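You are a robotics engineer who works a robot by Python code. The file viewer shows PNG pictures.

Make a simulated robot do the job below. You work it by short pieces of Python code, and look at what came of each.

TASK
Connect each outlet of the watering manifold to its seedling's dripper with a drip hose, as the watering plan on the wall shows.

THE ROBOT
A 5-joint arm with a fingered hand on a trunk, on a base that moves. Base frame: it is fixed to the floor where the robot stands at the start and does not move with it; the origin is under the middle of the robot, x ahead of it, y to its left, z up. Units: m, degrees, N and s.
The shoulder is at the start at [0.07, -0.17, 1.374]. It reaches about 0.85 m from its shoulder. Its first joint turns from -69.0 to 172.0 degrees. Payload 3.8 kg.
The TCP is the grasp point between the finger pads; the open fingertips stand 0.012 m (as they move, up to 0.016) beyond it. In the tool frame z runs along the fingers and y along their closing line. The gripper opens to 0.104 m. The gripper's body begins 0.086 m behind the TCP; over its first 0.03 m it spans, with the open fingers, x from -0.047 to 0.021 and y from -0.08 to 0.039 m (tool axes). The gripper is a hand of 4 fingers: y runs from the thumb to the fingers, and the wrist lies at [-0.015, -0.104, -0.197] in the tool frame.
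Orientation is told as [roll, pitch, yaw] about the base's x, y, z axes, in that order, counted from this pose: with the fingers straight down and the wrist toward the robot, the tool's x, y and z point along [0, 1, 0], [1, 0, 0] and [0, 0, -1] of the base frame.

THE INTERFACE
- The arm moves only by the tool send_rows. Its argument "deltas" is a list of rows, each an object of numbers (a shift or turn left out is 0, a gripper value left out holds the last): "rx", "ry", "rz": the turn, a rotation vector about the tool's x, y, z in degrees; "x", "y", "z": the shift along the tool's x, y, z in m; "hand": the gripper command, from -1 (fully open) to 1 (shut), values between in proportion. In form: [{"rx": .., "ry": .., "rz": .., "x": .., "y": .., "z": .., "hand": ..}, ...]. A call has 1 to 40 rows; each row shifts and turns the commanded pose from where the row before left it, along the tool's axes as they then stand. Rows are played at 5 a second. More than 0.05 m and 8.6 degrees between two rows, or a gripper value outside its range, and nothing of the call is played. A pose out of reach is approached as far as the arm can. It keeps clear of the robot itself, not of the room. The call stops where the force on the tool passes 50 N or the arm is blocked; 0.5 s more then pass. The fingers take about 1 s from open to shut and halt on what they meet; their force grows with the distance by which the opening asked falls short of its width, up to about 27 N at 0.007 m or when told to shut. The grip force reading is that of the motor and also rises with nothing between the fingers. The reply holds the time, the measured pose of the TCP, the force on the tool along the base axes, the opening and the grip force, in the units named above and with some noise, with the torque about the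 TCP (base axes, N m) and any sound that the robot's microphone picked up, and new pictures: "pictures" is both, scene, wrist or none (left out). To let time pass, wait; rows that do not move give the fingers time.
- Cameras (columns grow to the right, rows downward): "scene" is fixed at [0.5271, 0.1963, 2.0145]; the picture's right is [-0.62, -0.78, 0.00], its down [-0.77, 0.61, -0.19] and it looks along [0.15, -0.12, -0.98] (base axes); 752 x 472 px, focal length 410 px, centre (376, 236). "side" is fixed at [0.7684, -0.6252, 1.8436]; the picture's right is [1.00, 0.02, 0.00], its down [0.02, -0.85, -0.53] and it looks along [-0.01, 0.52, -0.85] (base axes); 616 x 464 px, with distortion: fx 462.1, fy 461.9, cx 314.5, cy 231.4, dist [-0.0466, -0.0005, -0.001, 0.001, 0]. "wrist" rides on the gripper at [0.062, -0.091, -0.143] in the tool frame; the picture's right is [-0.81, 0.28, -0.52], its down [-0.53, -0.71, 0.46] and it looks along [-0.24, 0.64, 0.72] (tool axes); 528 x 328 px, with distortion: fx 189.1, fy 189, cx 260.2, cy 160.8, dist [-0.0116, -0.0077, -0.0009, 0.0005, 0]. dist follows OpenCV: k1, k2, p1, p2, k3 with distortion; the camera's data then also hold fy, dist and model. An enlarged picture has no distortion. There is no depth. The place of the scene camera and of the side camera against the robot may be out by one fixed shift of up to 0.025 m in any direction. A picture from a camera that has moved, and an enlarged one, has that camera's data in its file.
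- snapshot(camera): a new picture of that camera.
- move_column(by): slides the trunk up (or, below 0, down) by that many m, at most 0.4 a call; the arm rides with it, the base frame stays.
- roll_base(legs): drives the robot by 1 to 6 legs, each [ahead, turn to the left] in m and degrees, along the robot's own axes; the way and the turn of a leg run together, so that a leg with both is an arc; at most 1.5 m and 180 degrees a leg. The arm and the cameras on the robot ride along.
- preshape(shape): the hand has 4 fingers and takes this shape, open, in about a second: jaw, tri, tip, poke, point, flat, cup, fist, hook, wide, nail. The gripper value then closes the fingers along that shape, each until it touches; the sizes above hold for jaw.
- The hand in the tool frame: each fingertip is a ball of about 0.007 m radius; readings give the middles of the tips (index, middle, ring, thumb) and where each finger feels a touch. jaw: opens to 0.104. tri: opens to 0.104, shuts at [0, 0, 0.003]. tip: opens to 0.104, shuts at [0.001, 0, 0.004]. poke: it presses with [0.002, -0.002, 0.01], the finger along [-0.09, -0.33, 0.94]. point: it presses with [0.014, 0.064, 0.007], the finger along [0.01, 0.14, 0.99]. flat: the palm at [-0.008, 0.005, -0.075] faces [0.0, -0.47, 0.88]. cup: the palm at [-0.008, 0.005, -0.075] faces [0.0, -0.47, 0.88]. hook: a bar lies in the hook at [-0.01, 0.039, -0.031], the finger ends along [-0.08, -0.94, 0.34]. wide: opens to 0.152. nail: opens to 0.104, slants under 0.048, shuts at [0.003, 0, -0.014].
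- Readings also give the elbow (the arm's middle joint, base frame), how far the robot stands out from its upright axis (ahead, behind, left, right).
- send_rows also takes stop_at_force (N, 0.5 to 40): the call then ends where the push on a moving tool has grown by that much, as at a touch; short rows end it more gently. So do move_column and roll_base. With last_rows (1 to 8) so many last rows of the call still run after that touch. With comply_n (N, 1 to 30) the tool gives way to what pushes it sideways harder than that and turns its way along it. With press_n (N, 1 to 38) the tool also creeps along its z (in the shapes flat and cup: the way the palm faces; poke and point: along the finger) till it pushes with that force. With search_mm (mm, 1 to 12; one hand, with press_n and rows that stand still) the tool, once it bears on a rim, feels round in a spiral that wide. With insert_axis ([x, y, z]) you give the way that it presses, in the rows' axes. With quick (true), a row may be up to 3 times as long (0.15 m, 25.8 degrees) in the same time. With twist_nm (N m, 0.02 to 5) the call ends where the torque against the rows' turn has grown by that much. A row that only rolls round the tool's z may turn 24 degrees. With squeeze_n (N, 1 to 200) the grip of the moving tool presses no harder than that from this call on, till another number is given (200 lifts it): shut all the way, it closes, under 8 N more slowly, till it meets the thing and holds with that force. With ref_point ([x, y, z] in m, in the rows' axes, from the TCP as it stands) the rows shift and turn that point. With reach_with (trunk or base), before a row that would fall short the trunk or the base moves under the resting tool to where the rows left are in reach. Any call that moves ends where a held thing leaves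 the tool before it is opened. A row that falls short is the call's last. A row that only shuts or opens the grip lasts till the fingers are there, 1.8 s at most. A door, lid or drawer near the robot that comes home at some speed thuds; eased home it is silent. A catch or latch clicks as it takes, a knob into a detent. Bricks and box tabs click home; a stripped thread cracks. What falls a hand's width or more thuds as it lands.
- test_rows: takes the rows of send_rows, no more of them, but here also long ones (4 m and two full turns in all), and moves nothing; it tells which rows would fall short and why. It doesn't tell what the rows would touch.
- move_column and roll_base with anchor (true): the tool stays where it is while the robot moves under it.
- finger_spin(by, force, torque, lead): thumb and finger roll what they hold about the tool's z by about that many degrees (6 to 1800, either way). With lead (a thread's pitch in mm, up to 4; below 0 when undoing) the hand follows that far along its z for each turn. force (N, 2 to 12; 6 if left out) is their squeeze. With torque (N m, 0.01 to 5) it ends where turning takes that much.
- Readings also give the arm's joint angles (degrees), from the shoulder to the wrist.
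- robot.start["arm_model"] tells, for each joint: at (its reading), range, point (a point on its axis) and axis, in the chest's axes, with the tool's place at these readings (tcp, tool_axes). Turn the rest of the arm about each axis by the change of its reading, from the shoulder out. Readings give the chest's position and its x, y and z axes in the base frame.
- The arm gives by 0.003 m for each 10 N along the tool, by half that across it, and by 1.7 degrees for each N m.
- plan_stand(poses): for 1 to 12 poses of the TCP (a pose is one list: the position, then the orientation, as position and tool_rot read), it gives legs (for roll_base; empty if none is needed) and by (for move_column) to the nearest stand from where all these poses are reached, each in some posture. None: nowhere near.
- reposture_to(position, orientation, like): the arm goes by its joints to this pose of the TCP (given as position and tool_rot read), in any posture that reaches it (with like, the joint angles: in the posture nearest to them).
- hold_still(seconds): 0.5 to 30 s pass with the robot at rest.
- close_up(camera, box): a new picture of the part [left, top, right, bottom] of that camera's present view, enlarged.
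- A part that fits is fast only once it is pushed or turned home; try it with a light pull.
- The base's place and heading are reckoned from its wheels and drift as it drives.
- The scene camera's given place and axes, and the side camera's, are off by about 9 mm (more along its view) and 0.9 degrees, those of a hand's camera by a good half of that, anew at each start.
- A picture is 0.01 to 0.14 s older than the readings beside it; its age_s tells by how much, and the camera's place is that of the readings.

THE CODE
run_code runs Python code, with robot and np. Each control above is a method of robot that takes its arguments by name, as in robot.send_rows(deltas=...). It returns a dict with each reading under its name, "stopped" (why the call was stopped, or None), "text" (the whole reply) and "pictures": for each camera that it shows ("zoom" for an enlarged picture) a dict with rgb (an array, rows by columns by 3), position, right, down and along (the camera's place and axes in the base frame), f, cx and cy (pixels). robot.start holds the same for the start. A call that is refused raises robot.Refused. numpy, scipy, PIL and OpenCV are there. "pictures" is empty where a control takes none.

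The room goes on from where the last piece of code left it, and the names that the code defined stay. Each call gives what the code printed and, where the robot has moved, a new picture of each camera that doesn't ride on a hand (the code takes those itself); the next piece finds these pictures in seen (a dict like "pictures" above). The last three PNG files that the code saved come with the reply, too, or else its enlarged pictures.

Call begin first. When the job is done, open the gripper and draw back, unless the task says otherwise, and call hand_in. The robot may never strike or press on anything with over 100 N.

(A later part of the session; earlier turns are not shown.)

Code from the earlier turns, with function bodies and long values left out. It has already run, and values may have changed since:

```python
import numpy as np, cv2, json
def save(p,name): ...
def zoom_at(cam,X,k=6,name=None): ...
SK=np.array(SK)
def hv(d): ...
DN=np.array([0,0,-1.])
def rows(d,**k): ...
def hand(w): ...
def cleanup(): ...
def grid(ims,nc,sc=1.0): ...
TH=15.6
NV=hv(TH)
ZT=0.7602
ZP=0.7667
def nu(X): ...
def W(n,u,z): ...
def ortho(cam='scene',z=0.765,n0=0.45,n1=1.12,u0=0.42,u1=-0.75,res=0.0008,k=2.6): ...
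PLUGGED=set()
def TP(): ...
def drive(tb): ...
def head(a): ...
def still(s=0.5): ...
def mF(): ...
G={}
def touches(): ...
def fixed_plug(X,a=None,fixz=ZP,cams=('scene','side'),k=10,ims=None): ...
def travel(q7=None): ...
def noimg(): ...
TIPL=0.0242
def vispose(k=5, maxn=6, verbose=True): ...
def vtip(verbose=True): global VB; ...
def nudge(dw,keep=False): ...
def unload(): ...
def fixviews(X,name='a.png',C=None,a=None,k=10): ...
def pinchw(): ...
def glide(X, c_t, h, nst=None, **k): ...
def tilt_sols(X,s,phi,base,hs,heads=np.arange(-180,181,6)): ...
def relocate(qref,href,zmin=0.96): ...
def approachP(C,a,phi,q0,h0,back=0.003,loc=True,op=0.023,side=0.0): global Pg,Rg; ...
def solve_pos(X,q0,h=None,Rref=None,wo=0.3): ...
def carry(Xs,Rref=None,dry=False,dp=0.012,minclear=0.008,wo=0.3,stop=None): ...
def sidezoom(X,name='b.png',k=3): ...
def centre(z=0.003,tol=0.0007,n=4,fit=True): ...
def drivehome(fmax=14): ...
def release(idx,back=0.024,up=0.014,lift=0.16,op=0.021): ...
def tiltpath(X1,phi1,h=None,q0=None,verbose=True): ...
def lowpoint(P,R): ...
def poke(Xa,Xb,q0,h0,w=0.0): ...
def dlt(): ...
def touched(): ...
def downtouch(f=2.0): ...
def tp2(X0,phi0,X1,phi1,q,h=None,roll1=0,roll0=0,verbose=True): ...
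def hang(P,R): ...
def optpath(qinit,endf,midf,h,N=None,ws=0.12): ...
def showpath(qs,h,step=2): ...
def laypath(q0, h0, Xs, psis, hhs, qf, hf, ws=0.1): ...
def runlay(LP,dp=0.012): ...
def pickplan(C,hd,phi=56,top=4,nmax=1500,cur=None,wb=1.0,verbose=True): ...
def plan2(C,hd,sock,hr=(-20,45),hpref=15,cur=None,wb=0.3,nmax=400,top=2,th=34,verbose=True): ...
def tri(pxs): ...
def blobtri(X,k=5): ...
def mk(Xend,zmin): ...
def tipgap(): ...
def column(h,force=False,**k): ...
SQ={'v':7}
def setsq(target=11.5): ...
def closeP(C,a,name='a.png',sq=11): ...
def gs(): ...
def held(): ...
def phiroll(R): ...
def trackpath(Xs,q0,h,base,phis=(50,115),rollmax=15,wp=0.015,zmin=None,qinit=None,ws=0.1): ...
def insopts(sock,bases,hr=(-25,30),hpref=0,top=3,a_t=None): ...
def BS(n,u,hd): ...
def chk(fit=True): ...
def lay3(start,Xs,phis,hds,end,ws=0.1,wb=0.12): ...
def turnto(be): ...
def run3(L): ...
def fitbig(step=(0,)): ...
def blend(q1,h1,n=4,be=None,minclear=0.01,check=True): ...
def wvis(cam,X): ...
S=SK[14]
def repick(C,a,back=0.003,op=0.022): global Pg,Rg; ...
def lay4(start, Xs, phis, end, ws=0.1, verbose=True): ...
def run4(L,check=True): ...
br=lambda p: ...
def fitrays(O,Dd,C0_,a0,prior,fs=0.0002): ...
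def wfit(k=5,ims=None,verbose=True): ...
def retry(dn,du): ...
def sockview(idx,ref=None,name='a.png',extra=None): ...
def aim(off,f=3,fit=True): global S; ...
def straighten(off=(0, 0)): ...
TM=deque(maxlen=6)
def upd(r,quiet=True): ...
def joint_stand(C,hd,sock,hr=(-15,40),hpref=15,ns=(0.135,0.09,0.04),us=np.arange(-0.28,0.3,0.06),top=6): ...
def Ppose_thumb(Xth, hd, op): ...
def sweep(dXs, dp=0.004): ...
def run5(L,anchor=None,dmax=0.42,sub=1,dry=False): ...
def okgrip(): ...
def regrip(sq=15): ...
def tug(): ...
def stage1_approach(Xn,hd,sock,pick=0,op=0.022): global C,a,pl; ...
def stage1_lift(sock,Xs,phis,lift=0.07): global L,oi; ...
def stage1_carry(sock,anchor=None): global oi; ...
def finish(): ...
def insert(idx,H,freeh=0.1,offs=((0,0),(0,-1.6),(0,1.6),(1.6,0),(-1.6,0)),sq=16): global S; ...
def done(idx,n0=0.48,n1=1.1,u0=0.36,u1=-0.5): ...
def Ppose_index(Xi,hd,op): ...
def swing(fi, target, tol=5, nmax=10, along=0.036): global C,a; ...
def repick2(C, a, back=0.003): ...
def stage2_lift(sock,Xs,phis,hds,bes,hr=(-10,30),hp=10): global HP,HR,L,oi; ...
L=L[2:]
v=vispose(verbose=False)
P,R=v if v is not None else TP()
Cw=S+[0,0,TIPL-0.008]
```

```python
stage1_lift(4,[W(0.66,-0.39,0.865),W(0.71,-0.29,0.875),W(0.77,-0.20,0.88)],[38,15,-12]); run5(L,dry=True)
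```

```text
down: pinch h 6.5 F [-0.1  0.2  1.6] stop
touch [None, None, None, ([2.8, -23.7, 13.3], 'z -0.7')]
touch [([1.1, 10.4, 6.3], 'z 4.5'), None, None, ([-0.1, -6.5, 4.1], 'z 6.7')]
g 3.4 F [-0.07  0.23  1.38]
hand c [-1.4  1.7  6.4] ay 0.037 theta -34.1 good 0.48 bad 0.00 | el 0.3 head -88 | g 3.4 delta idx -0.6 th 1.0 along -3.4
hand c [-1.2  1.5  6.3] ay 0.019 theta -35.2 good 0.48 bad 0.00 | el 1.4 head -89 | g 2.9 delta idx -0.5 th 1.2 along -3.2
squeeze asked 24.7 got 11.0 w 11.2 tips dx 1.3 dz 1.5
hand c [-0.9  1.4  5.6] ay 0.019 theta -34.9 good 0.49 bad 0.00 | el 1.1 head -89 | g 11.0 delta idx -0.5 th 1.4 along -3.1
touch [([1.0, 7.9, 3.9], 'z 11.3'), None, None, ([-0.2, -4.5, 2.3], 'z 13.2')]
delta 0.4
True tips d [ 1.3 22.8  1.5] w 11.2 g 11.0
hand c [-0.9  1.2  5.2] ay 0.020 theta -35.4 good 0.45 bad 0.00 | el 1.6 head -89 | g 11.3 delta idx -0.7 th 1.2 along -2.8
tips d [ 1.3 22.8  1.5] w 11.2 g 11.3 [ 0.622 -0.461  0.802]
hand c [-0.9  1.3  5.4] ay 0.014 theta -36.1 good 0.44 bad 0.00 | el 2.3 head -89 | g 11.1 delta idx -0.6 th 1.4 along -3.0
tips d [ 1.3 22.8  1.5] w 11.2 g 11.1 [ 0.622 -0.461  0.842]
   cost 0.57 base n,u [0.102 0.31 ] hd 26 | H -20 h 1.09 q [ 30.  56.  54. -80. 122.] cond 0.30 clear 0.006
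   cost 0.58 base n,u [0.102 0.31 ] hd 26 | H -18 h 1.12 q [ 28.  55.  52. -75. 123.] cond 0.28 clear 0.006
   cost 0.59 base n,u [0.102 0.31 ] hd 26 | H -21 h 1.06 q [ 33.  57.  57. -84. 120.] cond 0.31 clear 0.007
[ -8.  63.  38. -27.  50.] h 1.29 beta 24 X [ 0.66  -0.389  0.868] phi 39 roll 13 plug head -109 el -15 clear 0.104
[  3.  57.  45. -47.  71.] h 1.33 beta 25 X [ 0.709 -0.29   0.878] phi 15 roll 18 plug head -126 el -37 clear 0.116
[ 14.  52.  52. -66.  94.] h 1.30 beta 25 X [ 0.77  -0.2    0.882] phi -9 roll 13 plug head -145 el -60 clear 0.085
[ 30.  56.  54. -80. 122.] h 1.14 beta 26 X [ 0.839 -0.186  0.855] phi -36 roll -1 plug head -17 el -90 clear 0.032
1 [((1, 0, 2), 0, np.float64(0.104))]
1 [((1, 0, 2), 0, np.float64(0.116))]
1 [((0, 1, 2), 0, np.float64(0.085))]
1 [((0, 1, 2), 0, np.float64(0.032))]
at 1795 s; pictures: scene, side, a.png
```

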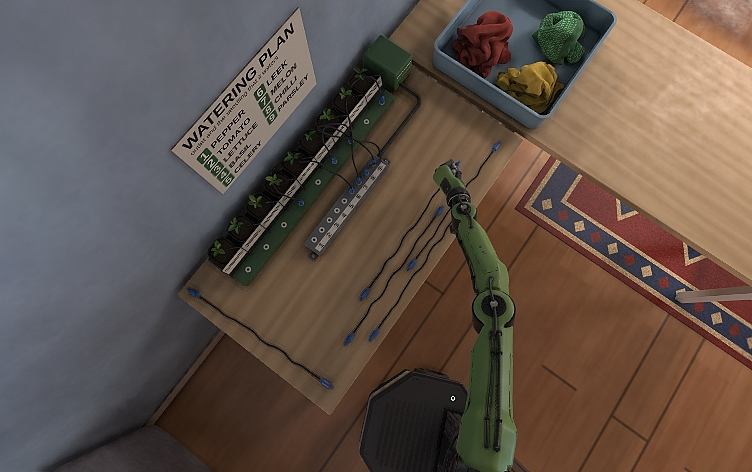

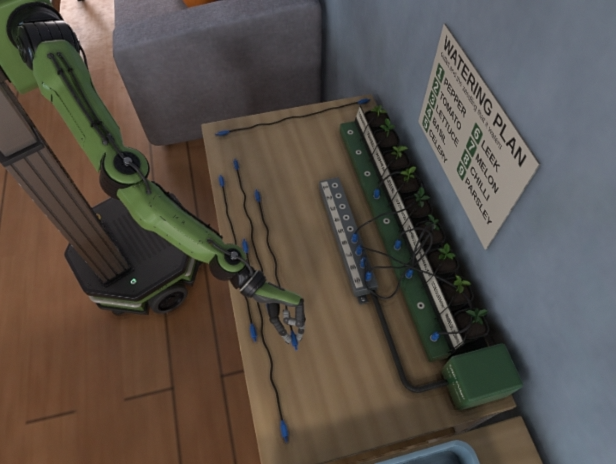

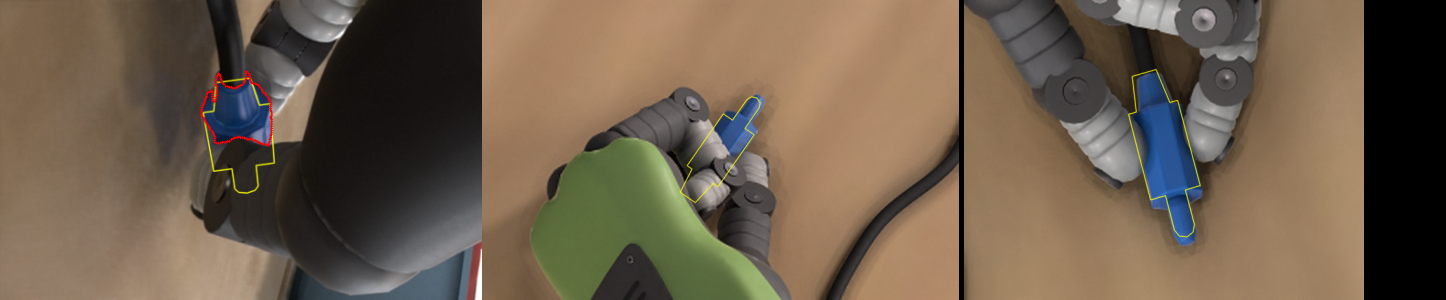

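```python
HR=(-28,-12);HP=-19; stage1_carry(4)
```

```text
tips d [ 1.3 22.8  1.5] w 11.2 g 11.3 [ 0.659 -0.39   0.865]
tips d [-0.1 23.2  2.2] w 11.2 g 11.3 [ 0.702 -0.298  0.875]
hand c [-0.2  1.3  4.7] ay 0.027 theta -37.0 good 0.57 bad 0.00 | el -35.5 head -127 | g 11.3 delta idx -0.4 th 0.9 along -2.7
tips d [ 1.2 21.5  1.4] w 11.1 g 11.5 [ 0.77  -0.199  0.878]
hand c [-0.7  1.4  5. ] ay 0.036 theta -38.4 good 0.49 bad 0.00 | el -57.2 head -145 | g 11.4 delta idx -0.6 th 1.2 along -2.5
   cost 0.56 base n,u [0.1   0.308] hd 26 | H -20 h 1.09 q [ 29.  56.  55. -80. 126.] cond 0.30 clear 0.007
   cost 0.58 base n,u [0.1   0.308] hd 26 | H -21 h 1.06 q [ 32.  57.  57. -84. 124.] cond 0.32 clear 0.008
tips d [ 1.2 21.5  1.4] w 11.1 g 11.4 [ 0.841 -0.187  0.852]
hand c [-0.9  1.2  5.6] ay 0.015 theta -37.5 good 0.49 bad 0.00 | el -88.4 head 30 | g 10.9 delta idx -0.4 th 1.4 along -3.1
loc 4 of 4 shift [ 0.0002 -0.0002 -0.053 ] rms 0.34 pose fix [ 0.0001 -0.0001 -0.4245] [-0.0126 -0.033   0.0001] OD [-0.0051 -0.0001  1.1931]
hand c [-0.8  1.2  5.4] ay 0.011 theta -36.5 good 0.49 bad 0.00 | el -87.5 head 13 | g 10.9 delta idx -0.4 th 1.4 along -2.9
at 1814 s; pictures: scene, side, a.png
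```

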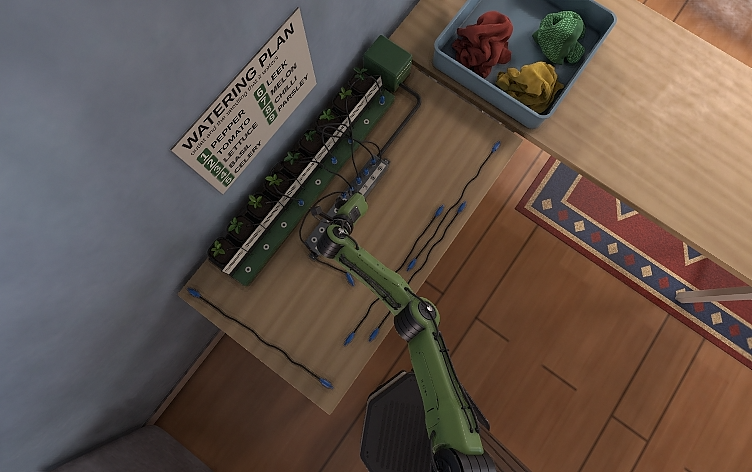

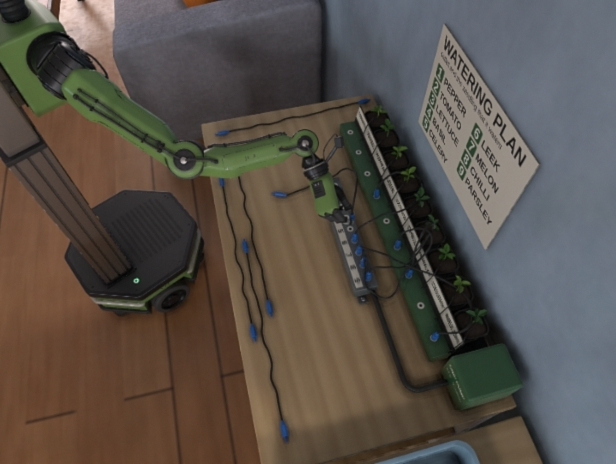

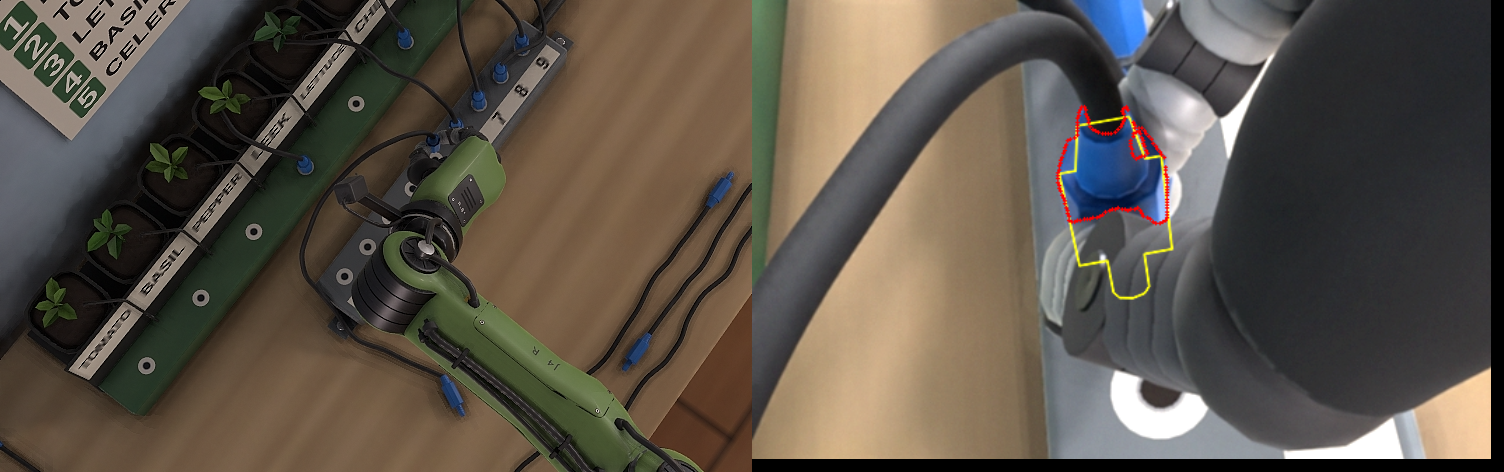

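```python
ok=insert(4,-19,sq=20); print(ok)
ims=[]; wfit(ims=ims)
save(grid([zoom_at('scene',SK[4],8),cv2.resize(np.clip(ims[0]*1.4,0,255).astype(np.uint8),None,fx=1.4,fy=1.4)],2),'a.png'); cleanup()
```

```text
hand c [-0.8  1.1  5.2] ay 0.010 theta -36.7 good 0.47 bad 0.00 | el -87.6 head 17 | g 10.9 delta idx -0.6 th 1.2 along -2.8
tip err [-1.5 -0.6 -1.2] tilt 0.2 H -19 q [ 28.8  55.5  54.7 -78.4 122.9] h 1.1451 F [ 0.47  0.13 -0.07]
hand c [-0.9  1.5  5.9] ay 0.015 theta -36.6 good 0.43 bad 0.00 | el -89.7 head -128 | g 9.3 delta idx -0.5 th 0.6 along -2.7
hand c [-1.   1.6  6. ] ay 0.011 theta -36.7 good 0.47 bad 0.00 | el -89.8 head 177 | g 8.6 delta idx -0.5 th 0.6 along -2.9
vtip lat [-0.2 -0. ] depth -23.7 (rings)
vtip lat [-0.3 -0.8] depth -3.1 (rings)
vtip lat [ 1.  -0.1] depth -2.7 (rings)
vtip lat [-0.9  0.2] depth -4.3 (rings)
vtip lat [0.3 0.3] depth -2.2 (rings)
push stop  Fz 0.0 depth 3.8 lat [-0.8 -0.9] F nu [-0.2 -0.   0.3] w 9.8 g 9.0 
hand c [-0.7  1.2  5.1] ay 0.031 theta -37.9 good 0.55 bad 0.00 | el -88.4 head -159 | g 9.0 delta idx -1.2 th 1.7 along -2.5
vtip lat [-0.9 -0.5] depth 3.2 (rings)
push free  Fz 1.3 depth 4.8 lat [-1.7 -1. ] F nu [-0.   0.7  3.2] w 9.1 g 19.9 
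hand c [-0.5  1.1  4.8] ay 0.031 theta -38.5 good 0.55 bad 0.00 | el -88.0 head -174 | g 19.9 delta idx -1.3 th 2.4 along -1.8
vtip lat [-0.8  0.2] depth 5.1 (rings)
tips d [ 3.  22.7  2.2] w 9.1 g 19.9
push free  Fz 8.0 depth 9.5 lat [-2.3  0. ] F nu [-1.2  0.8  7.9] w 10.8 g 16.6 
hand c [1.7 1.4 3.6] ay 0.017 theta -40.6 good 0.57 bad 0.00 | el -86.5 head 163 | g 16.6 delta idx -2.0 th 0.9 along -0.4
vtip lat [-1.1 -0.1] depth 7.4 (rings)
push free snap Fz 13.0 depth 10.6 lat [-1.2  0.7] F nu [-2.1  1.1 12.3] w 10.8 g 16.7 
hand c [2.1 1.4 3.2] ay 0.032 theta -39.7 good 0.57 bad 0.00 | el -87.4 head -177 | g 16.7 delta idx -1.9 th 0.9 along 0.3
vtip lat [-1.  -0.1] depth 10.9 (rings)
touch [([2.9, 9.6, 4.0], 'z 49.5'), None, None, ([3.0, -5.1, 2.4], 'z 51.1')]
snapped True tips d [ 1.3 21.9  2.8] w 10.8 g 16.7
True
hand c [2.2 1.3 3. ] ay 0.036 theta -39.6 good 0.59 bad 0.00 | el -87.4 head -171 | g 16.7 delta idx -2.0 th 0.8 along 0.5
at 1832 s; pictures: scene, side, a.png
```

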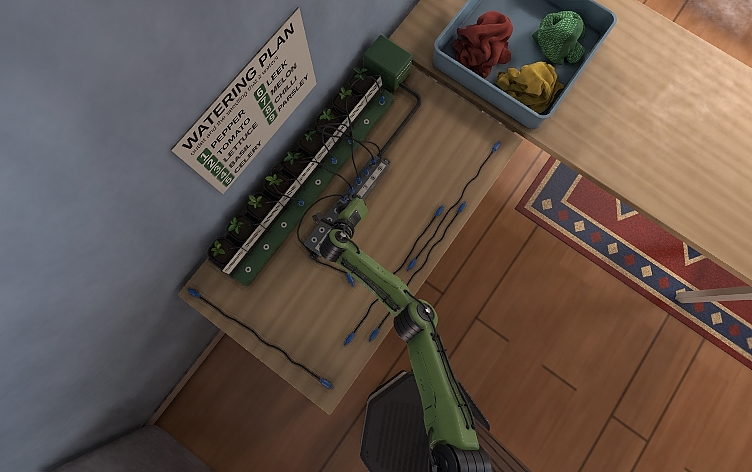

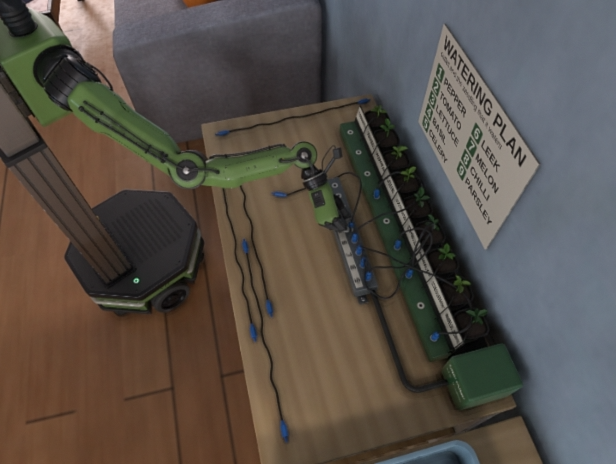

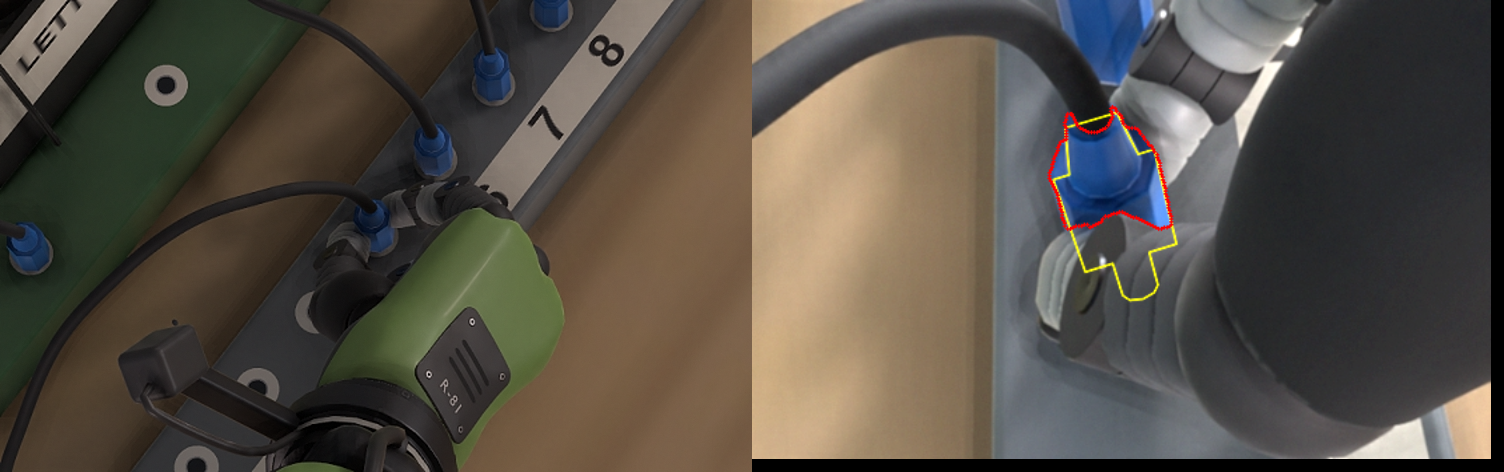

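```python
unload(); print(nu(pinchw()).round(4), mF().round(1))
for i in range(8):
    upd(robot.move_column(by=0.0012)); still(); wfit(verbose=False); e=vtip(verbose=False); print(i,'pinch z %.4f Fz %.1f depth %.1f'%(pinchw()[2],mF()[2],-e[2]*1000),gs())
    if mF()[2]<-2: break
unload(); cleanup()
```

```text
[ 0.8404 -0.1862  0.8094] [-3.1  1.1  1.2]
0 pinch z 0.8121 Fz -0.1 depth 10.0 tips d [-0.1 23.5  1.7] w 9.9 g 8.0
1 pinch z 0.8124 Fz -1.0 depth 10.6 tips d [-0.1 23.5  1.7] w 9.9 g 7.9
2 pinch z 0.8120 Fz -3.3 depth 10.7 tips d [ 0.9 21.2  2.4] w 9.4 g 17.3
at 1841 s; pictures: scene, side, 2884_zoom.png, 2885_zoom.png, 2886_zoom.png
```

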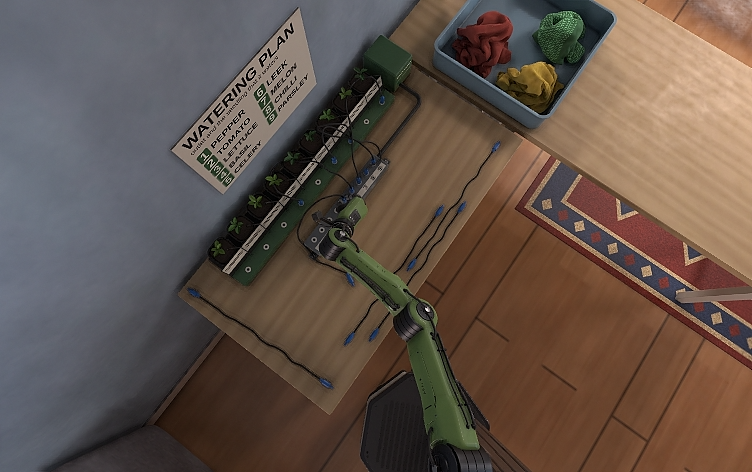

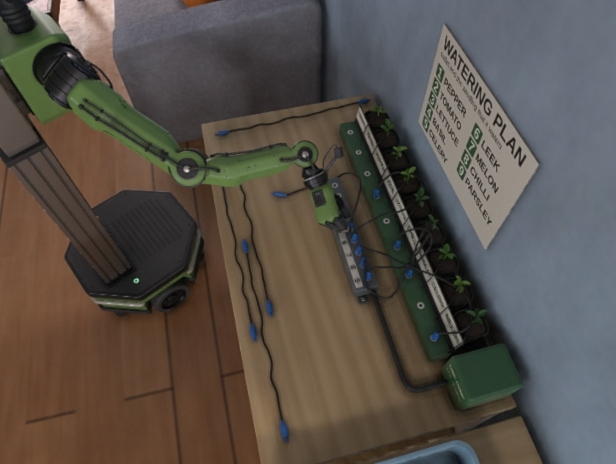

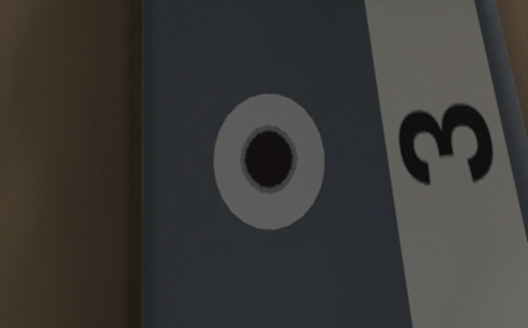

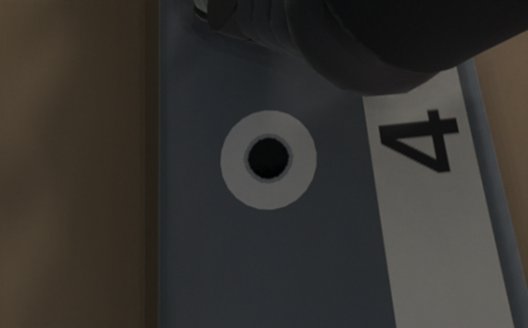

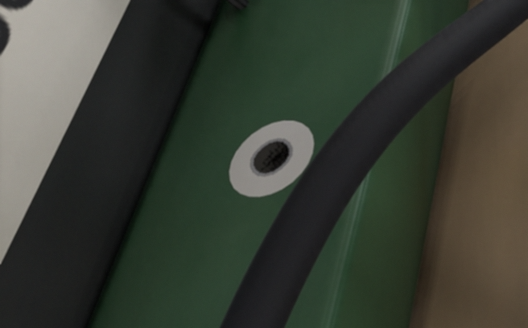

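```python
release(4); column(1.42); travel(); still(1)
save(ortho(n0=0.48,n1=1.1,u0=0.36,u1=-0.6,res=0.0006,k=3.5),'a.png')
ims=[cv2.resize(zoom_at('side',SK[i]+[0,0,0.012],22)[:, :] if isinstance(zoom_at('side',SK[i]+[0,0,0.012],22),np.ndarray) else zoom_at('side',SK[i]+[0,0,0.012],22)['rgb'],None,fx=0.52,fy=0.52,interpolation=cv2.INTER_AREA) for i in (4,5,6,7,8,12,14,15,17)]
save(grid([np.clip(i*1.5,0,255).astype(np.uint8) for i in ims],5),'b.png'); cleanup()
```

```text
back F [-0.2  0.1 -0.2]
lifted to [ 0.816 -0.177  0.988] F [0.  0.3 0.1] None
at 1866 s; pictures: scene, side, a.png, b.png
```

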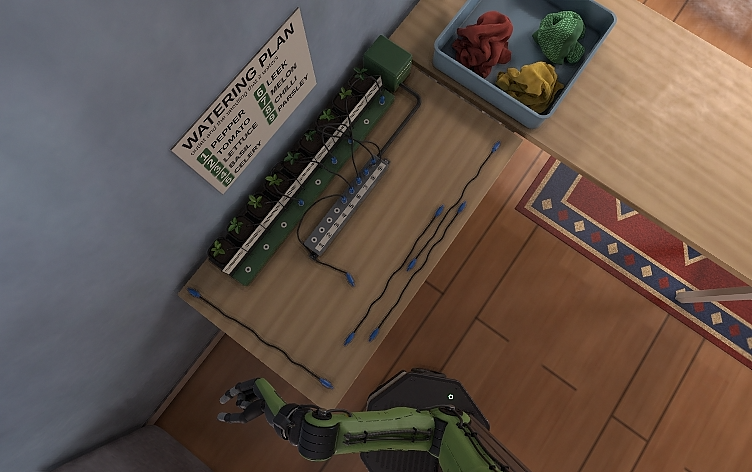

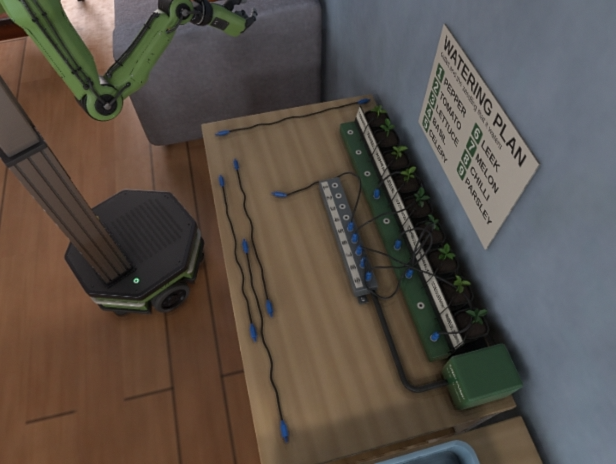

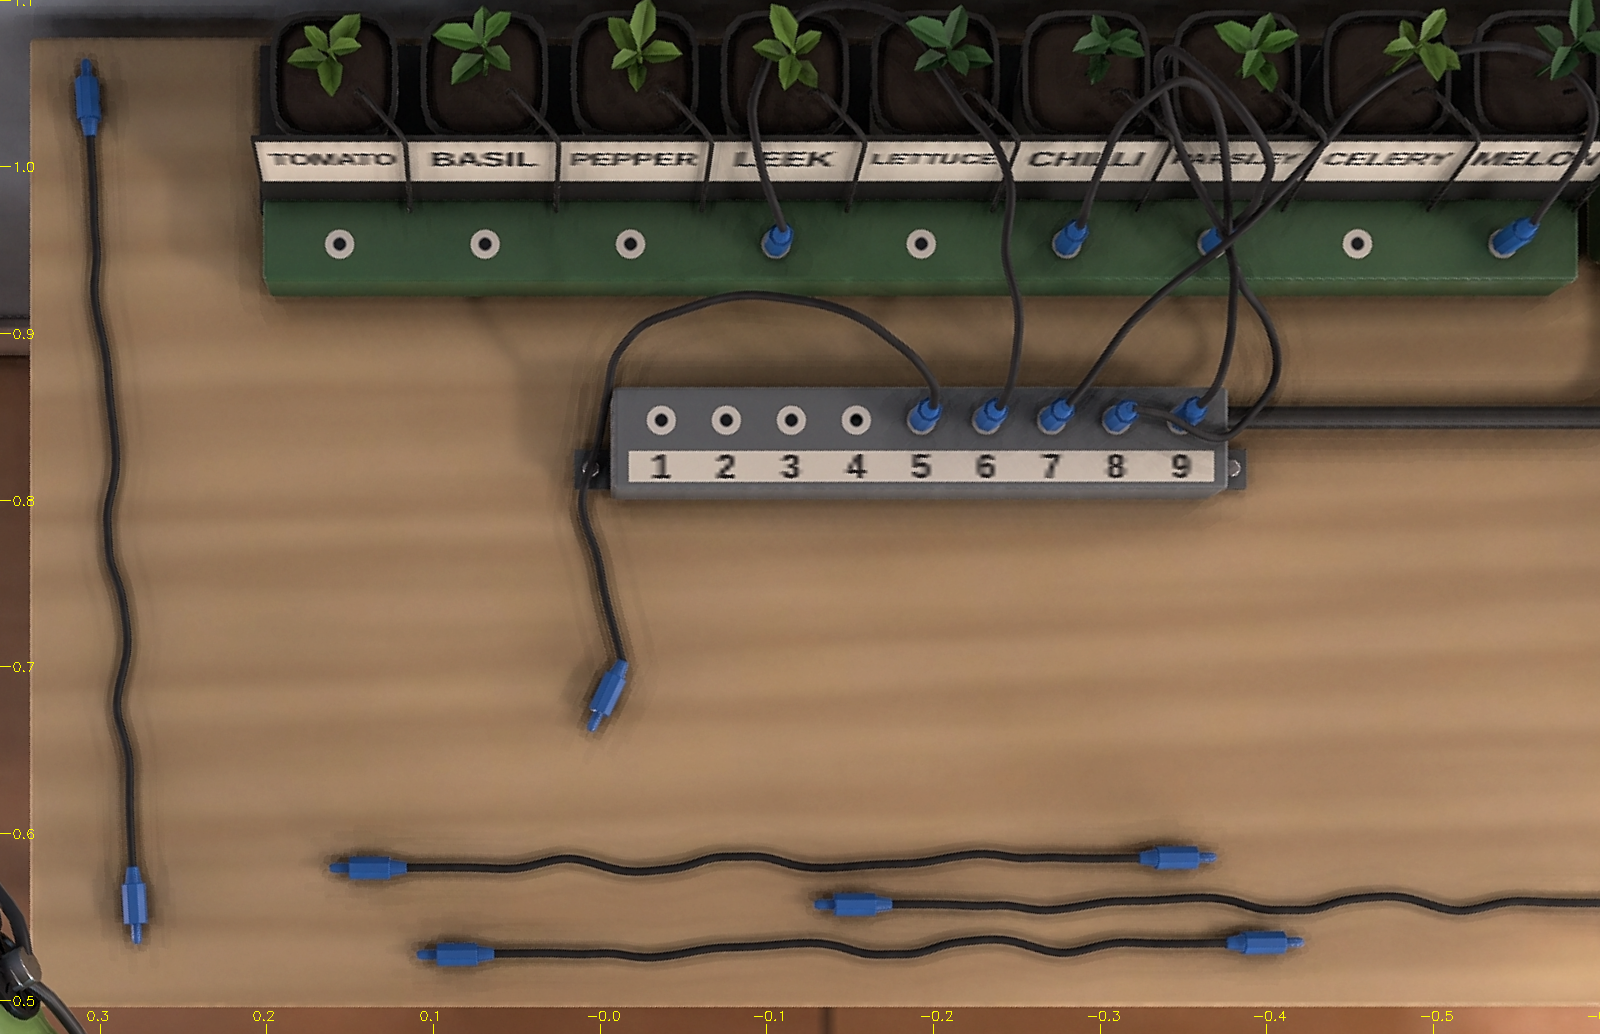

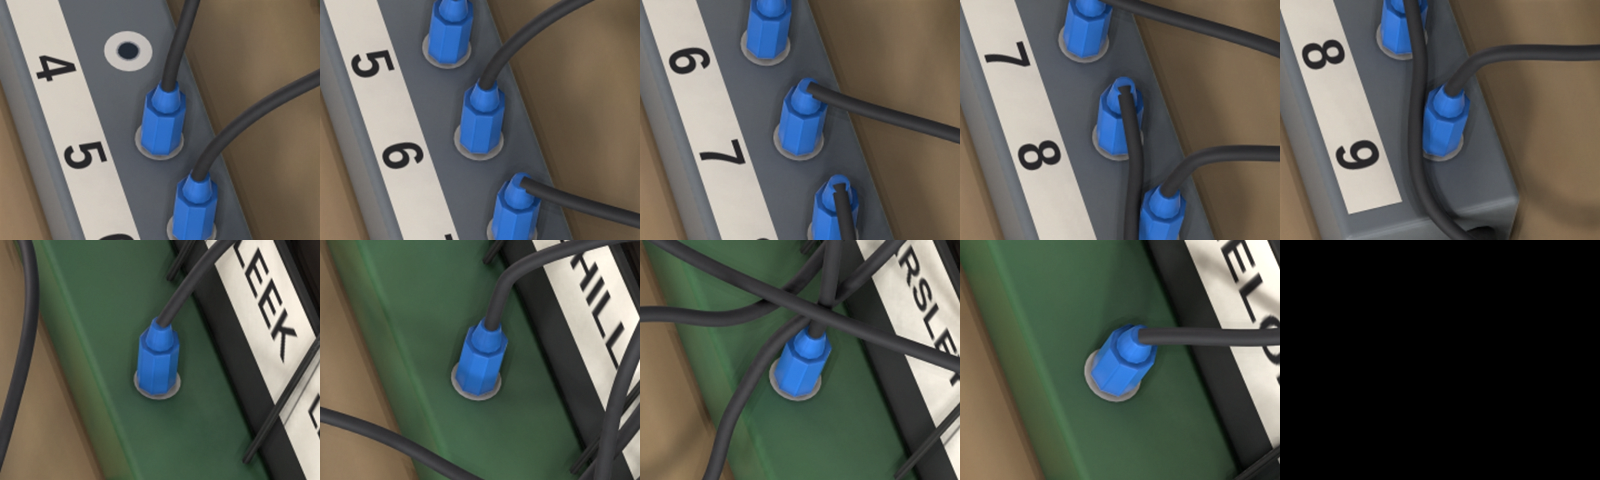

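```python
C,a=fixed_plug(W(0.683,-0.005,ZP),hv(TH+157)); cleanup()
```

```text
plug [ 0.6832 -0.0042  0.7665] head 154.3 el -0.0 good 1.00 bad 0.00 ['scene', 'side']
at 1866 s; pictures: 2924_zoom.png, 2925_zoom.png
```

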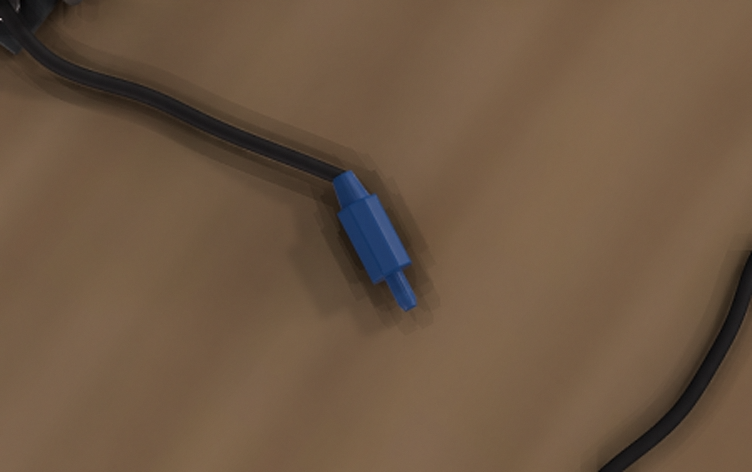

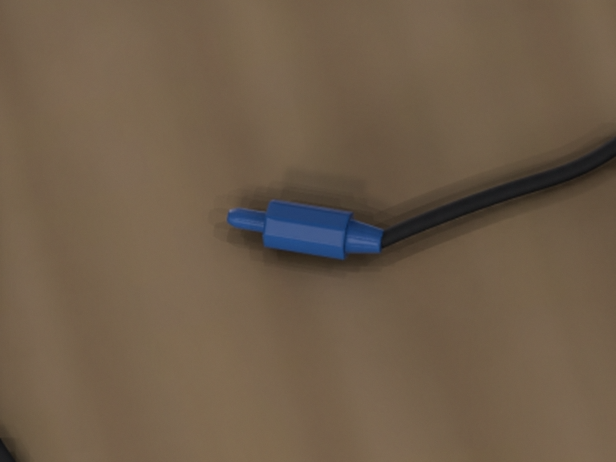

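```python
K=C-a*0.022
import time; t0=time.time()
for hd in (-125,-105,-85,-60,60,80):
    Cn=K+hv(TH+hd)*0.022
    print('heading',hd); 
    try: o=joint_stand(Cn,hd,16,us=(-0.3,-0.24,-0.18,-0.12),ns=(0.1,0.135))
    except Exception as e: print('err',e)
print(time.time()-t0); noimg()
```

```text
heading -125
heading -105
cost 1.90 n,u 0.100 -0.24 pick hd 99 h 1.30 q [ 10.  44.  27. -93.  62.] | hd 39 H 15 h 1.15 q [ 25.  48.  63. -69. 113.]
cost 2.05 n,u 0.135 -0.12 pick hd 92 h 1.36 q [ -5.  37.  43. -94.  70.] | hd 25 H 15 h 1.15 q [ 31.  42.  61. -62. 100.]
cost 2.06 n,u 0.100 -0.18 pick hd 96 h 1.32 q [  7.  43.  27. -89.  63.] | hd 32 H 15 h 1.11 q [ 34.  46.  61. -68. 102.]
cost 2.56 n,u 0.100 -0.12 pick hd 95 h 1.35 q [  3.  40.  26. -84.  66.] | hd 25 H 16 h 0.99 q [ 51.  44.  59. -75.  85.]
cost 31.50 n,u 0.135 -0.18 pick hd 97 h 1.35 q [  3.  38.  32. -91.  68.] | hd 32 H 13 h 1.15 q [ 23.  46.  69. -70. 111.]
heading -85
cost 1.59 n,u 0.135 -0.12 pick hd 97 h 1.35 q [-27.  39.  68. -92.  73.] | hd 25 H 15 h 1.15 q [ 31.  42.  61. -62. 100.]
cost 1.68 n,u 0.100 -0.12 pick hd 92 h 1.31 q [-24.  44.  71. -94.  67.] | hd 25 H 16 h 0.99 q [ 51.  44.  59. -75.  85.]
cost 1.72 n,u 0.135 -0.18 pick hd 98 h 1.32 q [-17.  42.  62. -94.  66.] | hd 32 H 13 h 1.15 q [ 23.  46.  69. -70. 111.]
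cost 1.76 n,u 0.100 -0.18 pick hd 99 h 1.34 q [-16.  42.  56. -89.  67.] | hd 32 H 15 h 1.11 q [ 34.  46.  61. -68. 102.]
heading -60
cost 1.56 n,u 0.100 -0.18 pick hd 100 h 1.28 q [-41.  53.  86. -87.  70.] | hd 32 H 15 h 1.11 q [ 34.  46.  61. -68. 102.]
cost 1.65 n,u 0.100 -0.24 pick hd 98 h 1.25 q [-32.  54.  86. -91.  62.] | hd 39 H 15 h 1.15 q [ 25.  48.  63. -69. 113.]
cost 1.66 n,u 0.135 -0.12 pick hd 98 h 1.26 q [-50.  54.  95. -90.  77.] | hd 25 H 15 h 1.15 q [ 31.  42.  61. -62. 100.]
cost 1.68 n,u 0.100 -0.12 pick hd 100 h 1.28 q [-48.  52.  87. -84.  76.] | hd 25 H 16 h 0.99 q [ 51.  44.  59. -75.  85.]
heading 60
cost 1.12 n,u 0.135 -0.12 pick hd 43 h 0.97 q [-27. 104. 104.  38.   8.] | hd 25 H 15 h 1.15 q [ 31.  42.  61. -62. 100.]
cost 1.14 n,u 0.100 -0.12 pick hd 44 h 0.95 q [-25. 105.  99.  43.  10.] | hd 25 H 16 h 0.99 q [ 51.  44.  59. -75.  85.]
cost 1.14 n,u 0.100 -0.18 pick hd 53 h 1.01 q [-30.  98.  96.  37.   5.] | hd 32 H 15 h 1.11 q [ 34.  46.  61. -68. 102.]
cost 1.14 n,u 0.100 -0.24 pick hd 59 h 1.02 q [-30.  96.  95.  34.   7.] | hd 39 H 15 h 1.15 q [ 25.  48.  63. -69. 113.]
cost 1.15 n,u 0.135 -0.30 pick hd 84 h 1.24 q [-37.  61.  72.  37. -17.] | hd 39 H 15 h 1.07 q [ 26.  48.  83. -90. 112.]
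cost 1.15 n,u 0.100 -0.30 pick hd 78 h 1.17 q [-36.  73.  72.  40.  -8.] | hd 46 H 16 h 1.19 q [ 18.  50.  62. -68. 121.]
heading 80
cost 1.03 n,u 0.135 -0.24 pick hd 60 h 0.98 q [-30. 103.  90.  54.   3.] | hd 39 H 14 h 1.19 q [ 15.  48.  69. -70. 120.]
cost 1.04 n,u 0.135 -0.30 pick hd 65 h 0.95 q [-26. 104.  90.  51.   9.] | hd 39 H 15 h 1.07 q [ 26.  48.  83. -90. 112.]
cost 1.05 n,u 0.100 -0.30 pick hd 67 h 0.97 q [-29. 101.  82.  57.   5.] | hd 46 H 16 h 1.19 q [ 18.  50.  62. -68. 121.]
cost 1.06 n,u 0.100 -0.18 pick hd 55 h 0.96 q [-30. 105.  85.  64.   2.] | hd 32 H 15 h 1.11 q [ 34.  46.  61. -68. 102.]
cost 1.07 n,u 0.135 -0.18 pick hd 55 h 0.98 q [-31. 104.  88.  60.   0.] | hd 32 H 13 h 1.15 q [ 23.  46.  69. -70. 111.]
cost 1.08 n,u 0.135 -0.12 pick hd 48 h 0.97 q [-32. 106.  92.  61.  -2.] | hd 25 H 15 h 1.15 q [ 31.  42.  61. -62. 100.]
3.597625255584717
at 1866 s; pictures: z.png
```

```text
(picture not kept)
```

```python
K=C-a*0.022; op=0.06
Xth=K+a*0.038-hv(TH+head(a)+90)*0.0145
for hd in (-130,-120,-113):
    Cq,aq=Ppose_thumb(Xth,hd,op); print(hd,'thumb',nu(Xth).round(3),'index',nu(Cq+hv(TH+hd+90)*(op/2+0.007)).round(3))
    o=pickplan(Cq,TH+hd,top=3,wb=0.5)
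noimg()
```

```text
-130 thumb [0.675 0.016 0.767] index [ 0.732 -0.032  0.767]
cost 0.48 base n,u [0.002 0.388] hd 51 h 1.11 q [ 12.  63.  37. -85.  34.] cond 0.36 clear 0.006 elbow [0.45 0.19 0.97] wrist [0.72 0.18 0.89]
cost 0.48 base n,u [0.039 0.467] hd 40 h 1.08 q [ 11.  65.  50. -89.  29.] cond 0.38 clear 0.006 elbow [0.44 0.18 0.94] wrist [0.72 0.18 0.89]
cost 0.49 base n,u [0.007 0.371] hd 52 h 1.13 q [ 11.  62.  37. -86.  37.] cond 0.33 clear 0.006 elbow [0.45 0.18 0.98] wrist [0.72 0.18 0.89]
-120 thumb [0.675 0.016 0.767] index [ 0.739 -0.021  0.767]
cost 0.49 base n,u [-0.011  0.436] hd 45 h 1.08 q [ 11.  65.  45. -79.  27.] cond 0.35 clear 0.006 elbow [0.42 0.19 0.95] wrist [0.7  0.19 0.89]
cost 0.49 base n,u [-0.03   0.349] hd 50 h 1.08 q [ 11.  65.  50. -89.  29.] cond 0.38 clear 0.006 elbow [0.42 0.14 0.94] wrist [0.7  0.19 0.89]
cost 0.49 base n,u [0.03  0.442] hd 40 h 1.11 q [  4.  62.  57. -84.  31.] cond 0.30 clear 0.006 elbow [0.42 0.16 0.96] wrist [0.7  0.19 0.89]
-113 thumb [0.675 0.016 0.767] index [ 0.743 -0.013  0.767]
cost 0.49 base n,u [0.012 0.411] hd 41 h 1.10 q [  3.  63.  64. -85.  29.] cond 0.30 clear 0.006 elbow [0.4  0.13 0.95] wrist [0.67 0.19 0.89]
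cost 0.49 base n,u [0.056 0.494] hd 31 h 1.08 q [  4.  64.  70. -83.  24.] cond 0.30 clear 0.006 elbow [0.4  0.15 0.93] wrist [0.67 0.19 0.89]
cost 0.49 base n,u [0.001 0.427] hd 41 h 1.10 q [  5.  63.  59. -81.  28.] cond 0.31 clear 0.006 elbow [0.4  0.15 0.95] wrist [0.67 0.19 0.89]
at 1866 s; pictures: z.png
```

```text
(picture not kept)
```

```python
Cq,aq=Ppose_thumb(Xth,-122,op)
o=pickplan(Cq,TH-122,top=2,wb=2.5,nmax=3000); pl=o[0]
drive(pl['base']); TM.clear()
approachP(Cq,aq,56,pl['q'],pl['h'],back=0,op=op)
C,a=fixed_plug(C,a); fixviews(C,'a.png',C,a,k=7); cleanup()
```

```text
cost 1.06 base n,u [0.048 0.421] hd 39 h 1.10 q [  4.  62.  67. -94.  32.] cond 0.30 clear 0.006 elbow [0.43 0.12 0.94] wrist [0.7  0.18 0.89]
cost 1.06 base n,u [0.03  0.389] hd 43 h 1.11 q [  4.  62.  62. -93.  34.] cond 0.30 clear 0.006 elbow [0.43 0.12 0.95] wrist [0.7  0.18 0.89]
legs [[0.0, 89.042], [0.124, 0.0], [0.0, -76.743]]
pick q [  4.  62.  65. -92.  32.] h 1.104 rot err (tool) [ 0. -0.  0.] clear (np.float64(0.00627036224516365), (np.int64(0), np.int64(0)))
look [ 13.  58.  65. -76.  34.] 7
loc 7 of 7 shift [ 0.001  -0.003   0.3834] rms 0.21 pose fix [ 0.0004 -0.0012 -0.2908] [-0.0269 -0.0332 -0.0012] OD [-0.0013 -0.0027  1.5765]
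over: err [-0.3 -1.4 14. ] rot [-0.  -0.3 -0.1] F [-0.1  0.3  0.1]
plug [ 0.6832 -0.0043  0.7665] head 154.4 el -0.1 good 0.99 bad 0.00 ['scene', 'side']
at 1892 s; pictures: scene, side, a.png
```

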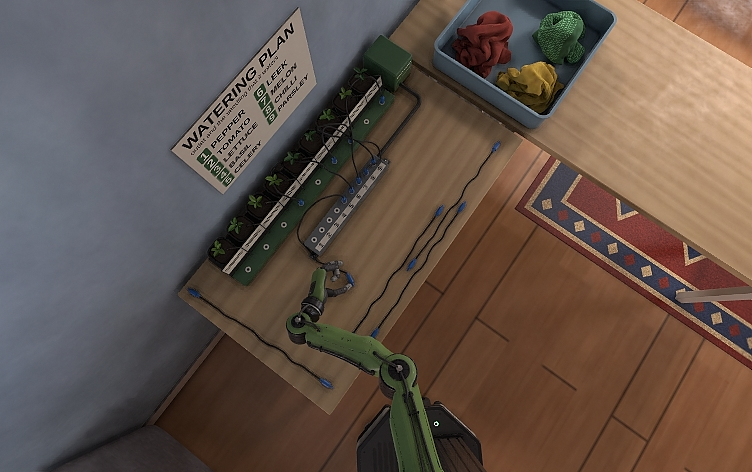

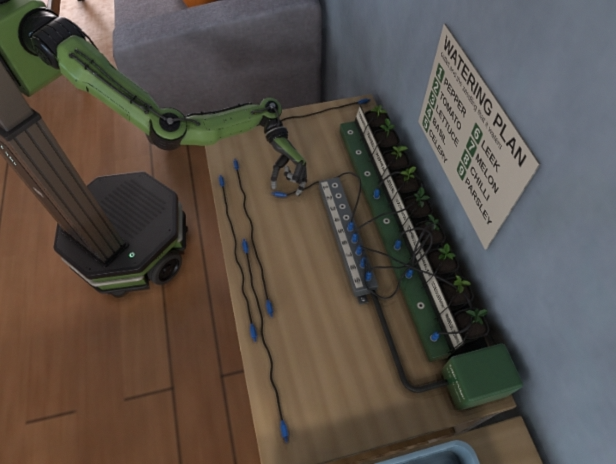

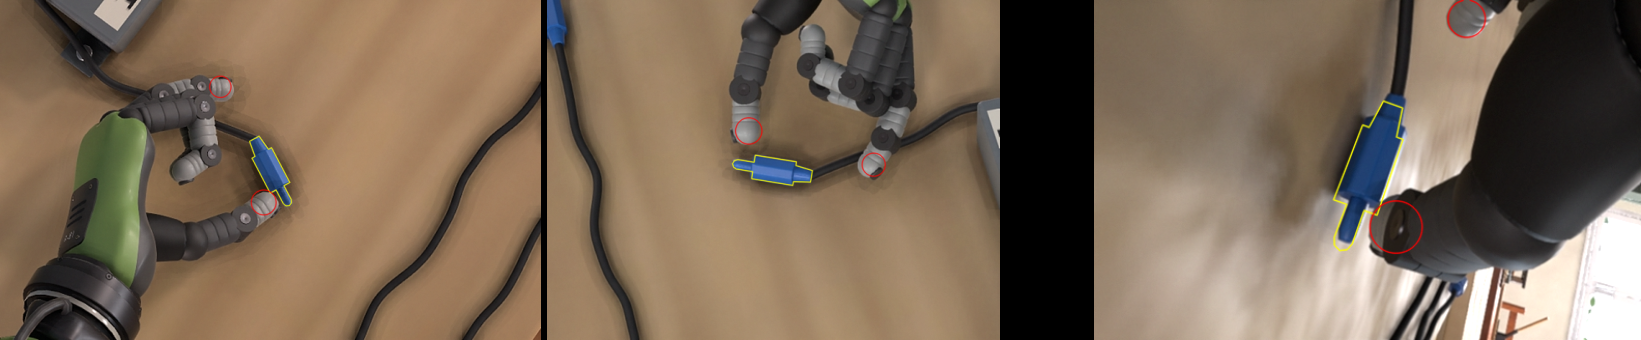

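```python
r=upd(robot.move_column(by=float(ZT+0.0095-pinchw()[2]),stop_at_force=3)); still(); touches(); print(mF(),(pinchw()[2]-ZT)*1000)
swing(1,-97,nmax=14)
fixviews(C,'a.png',C,a,k=7); cleanup()
```

```text
[-0.05  0.18  0.3 ] 10.203512595525543
attitude err [ 0.2 -0.8  0.4] low point 1.6
plug [ 0.6839 -0.0108  0.7664] head 169.2 el 0.1 good 0.96 bad 0.00 ['scene', 'side']
attitude err [ 0.2 -0.8  0.4] low point 1.7
plug [ 0.6835 -0.0169  0.7664] head -163.2 el 0.2 good 0.91 bad 0.00 ['scene', 'side']
attitude err [ 0.2 -0.5  0.3] low point 1.7
plug [ 0.6841 -0.0266  0.7663] head -149.6 el -0.1 good 0.90 bad 0.00 ['scene', 'side']
attitude err [ 0.1 -0.2  0.1] low point 1.7
plug [ 0.6865 -0.0384  0.7667] head -142.1 el -0.1 good 0.93 bad 0.00 ['scene', 'side']
attitude err [-0.   0.1 -0.1] low point 1.7
plug [ 0.6909 -0.0502  0.7668] head -140.1 el 0.1 good 0.91 bad 0.00 ['scene', 'side']
attitude err [-0.4  0.9 -0.5] low point 1.6
plug [ 0.6964 -0.0585  0.7666] head -131.7 el -0.3 good 0.93 bad 0.00 ['scene', 'side']
attitude err [-0.5  0.9 -0.5] low point 1.5
plug [ 0.7028 -0.0686  0.7668] head -131.0 el 0.0 good 0.92 bad 0.00 ['scene', 'side']
attitude err [-0.8  1.3 -0.7] low point 1.4
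plug [ 0.7108 -0.0753  0.7667] head -125.6 el 0.1 good 0.88 bad 0.00 ['scene', 'side']
attitude err [-1.1  1.4 -0.8] low point 1.3
plug [ 0.7188 -0.0805  0.7668] head -125.2 el 0.2 good 0.85 bad 0.00 ['scene', 'side']
attitude err [-1.2  1.4 -0.8] low point 1.2
Traceback (most recent call last):
  File "code225", line 2, in <module>
    swing(1,-97,nmax=14)
    ~~~~~^^^^^^^^^^^^^^^
  File "code199", line 11, in swing
    sweep([d]); r=fixed_plug(C+hv(TH+head(a)+sg*90)*0.003,a1)
    ~~~~~^^^^^
  File "code183", line 6, in sweep
    r=jmove(qs,dp=dp,dr=2,minclear=0.0,stop_at_force=5); still(); return r
  File "code21", line 23, in jmove
    assert c>minclear,('clearance',c,zm)
           ^^^^^^^^^^
AssertionError: ('clearance', np.float64(-8.397574169994974e-05), np.float64(0.7735863702797311))
at 1909 s; pictures: scene, side, 2979_zoom.png, 2982_zoom.png, 2983_zoom.png
```

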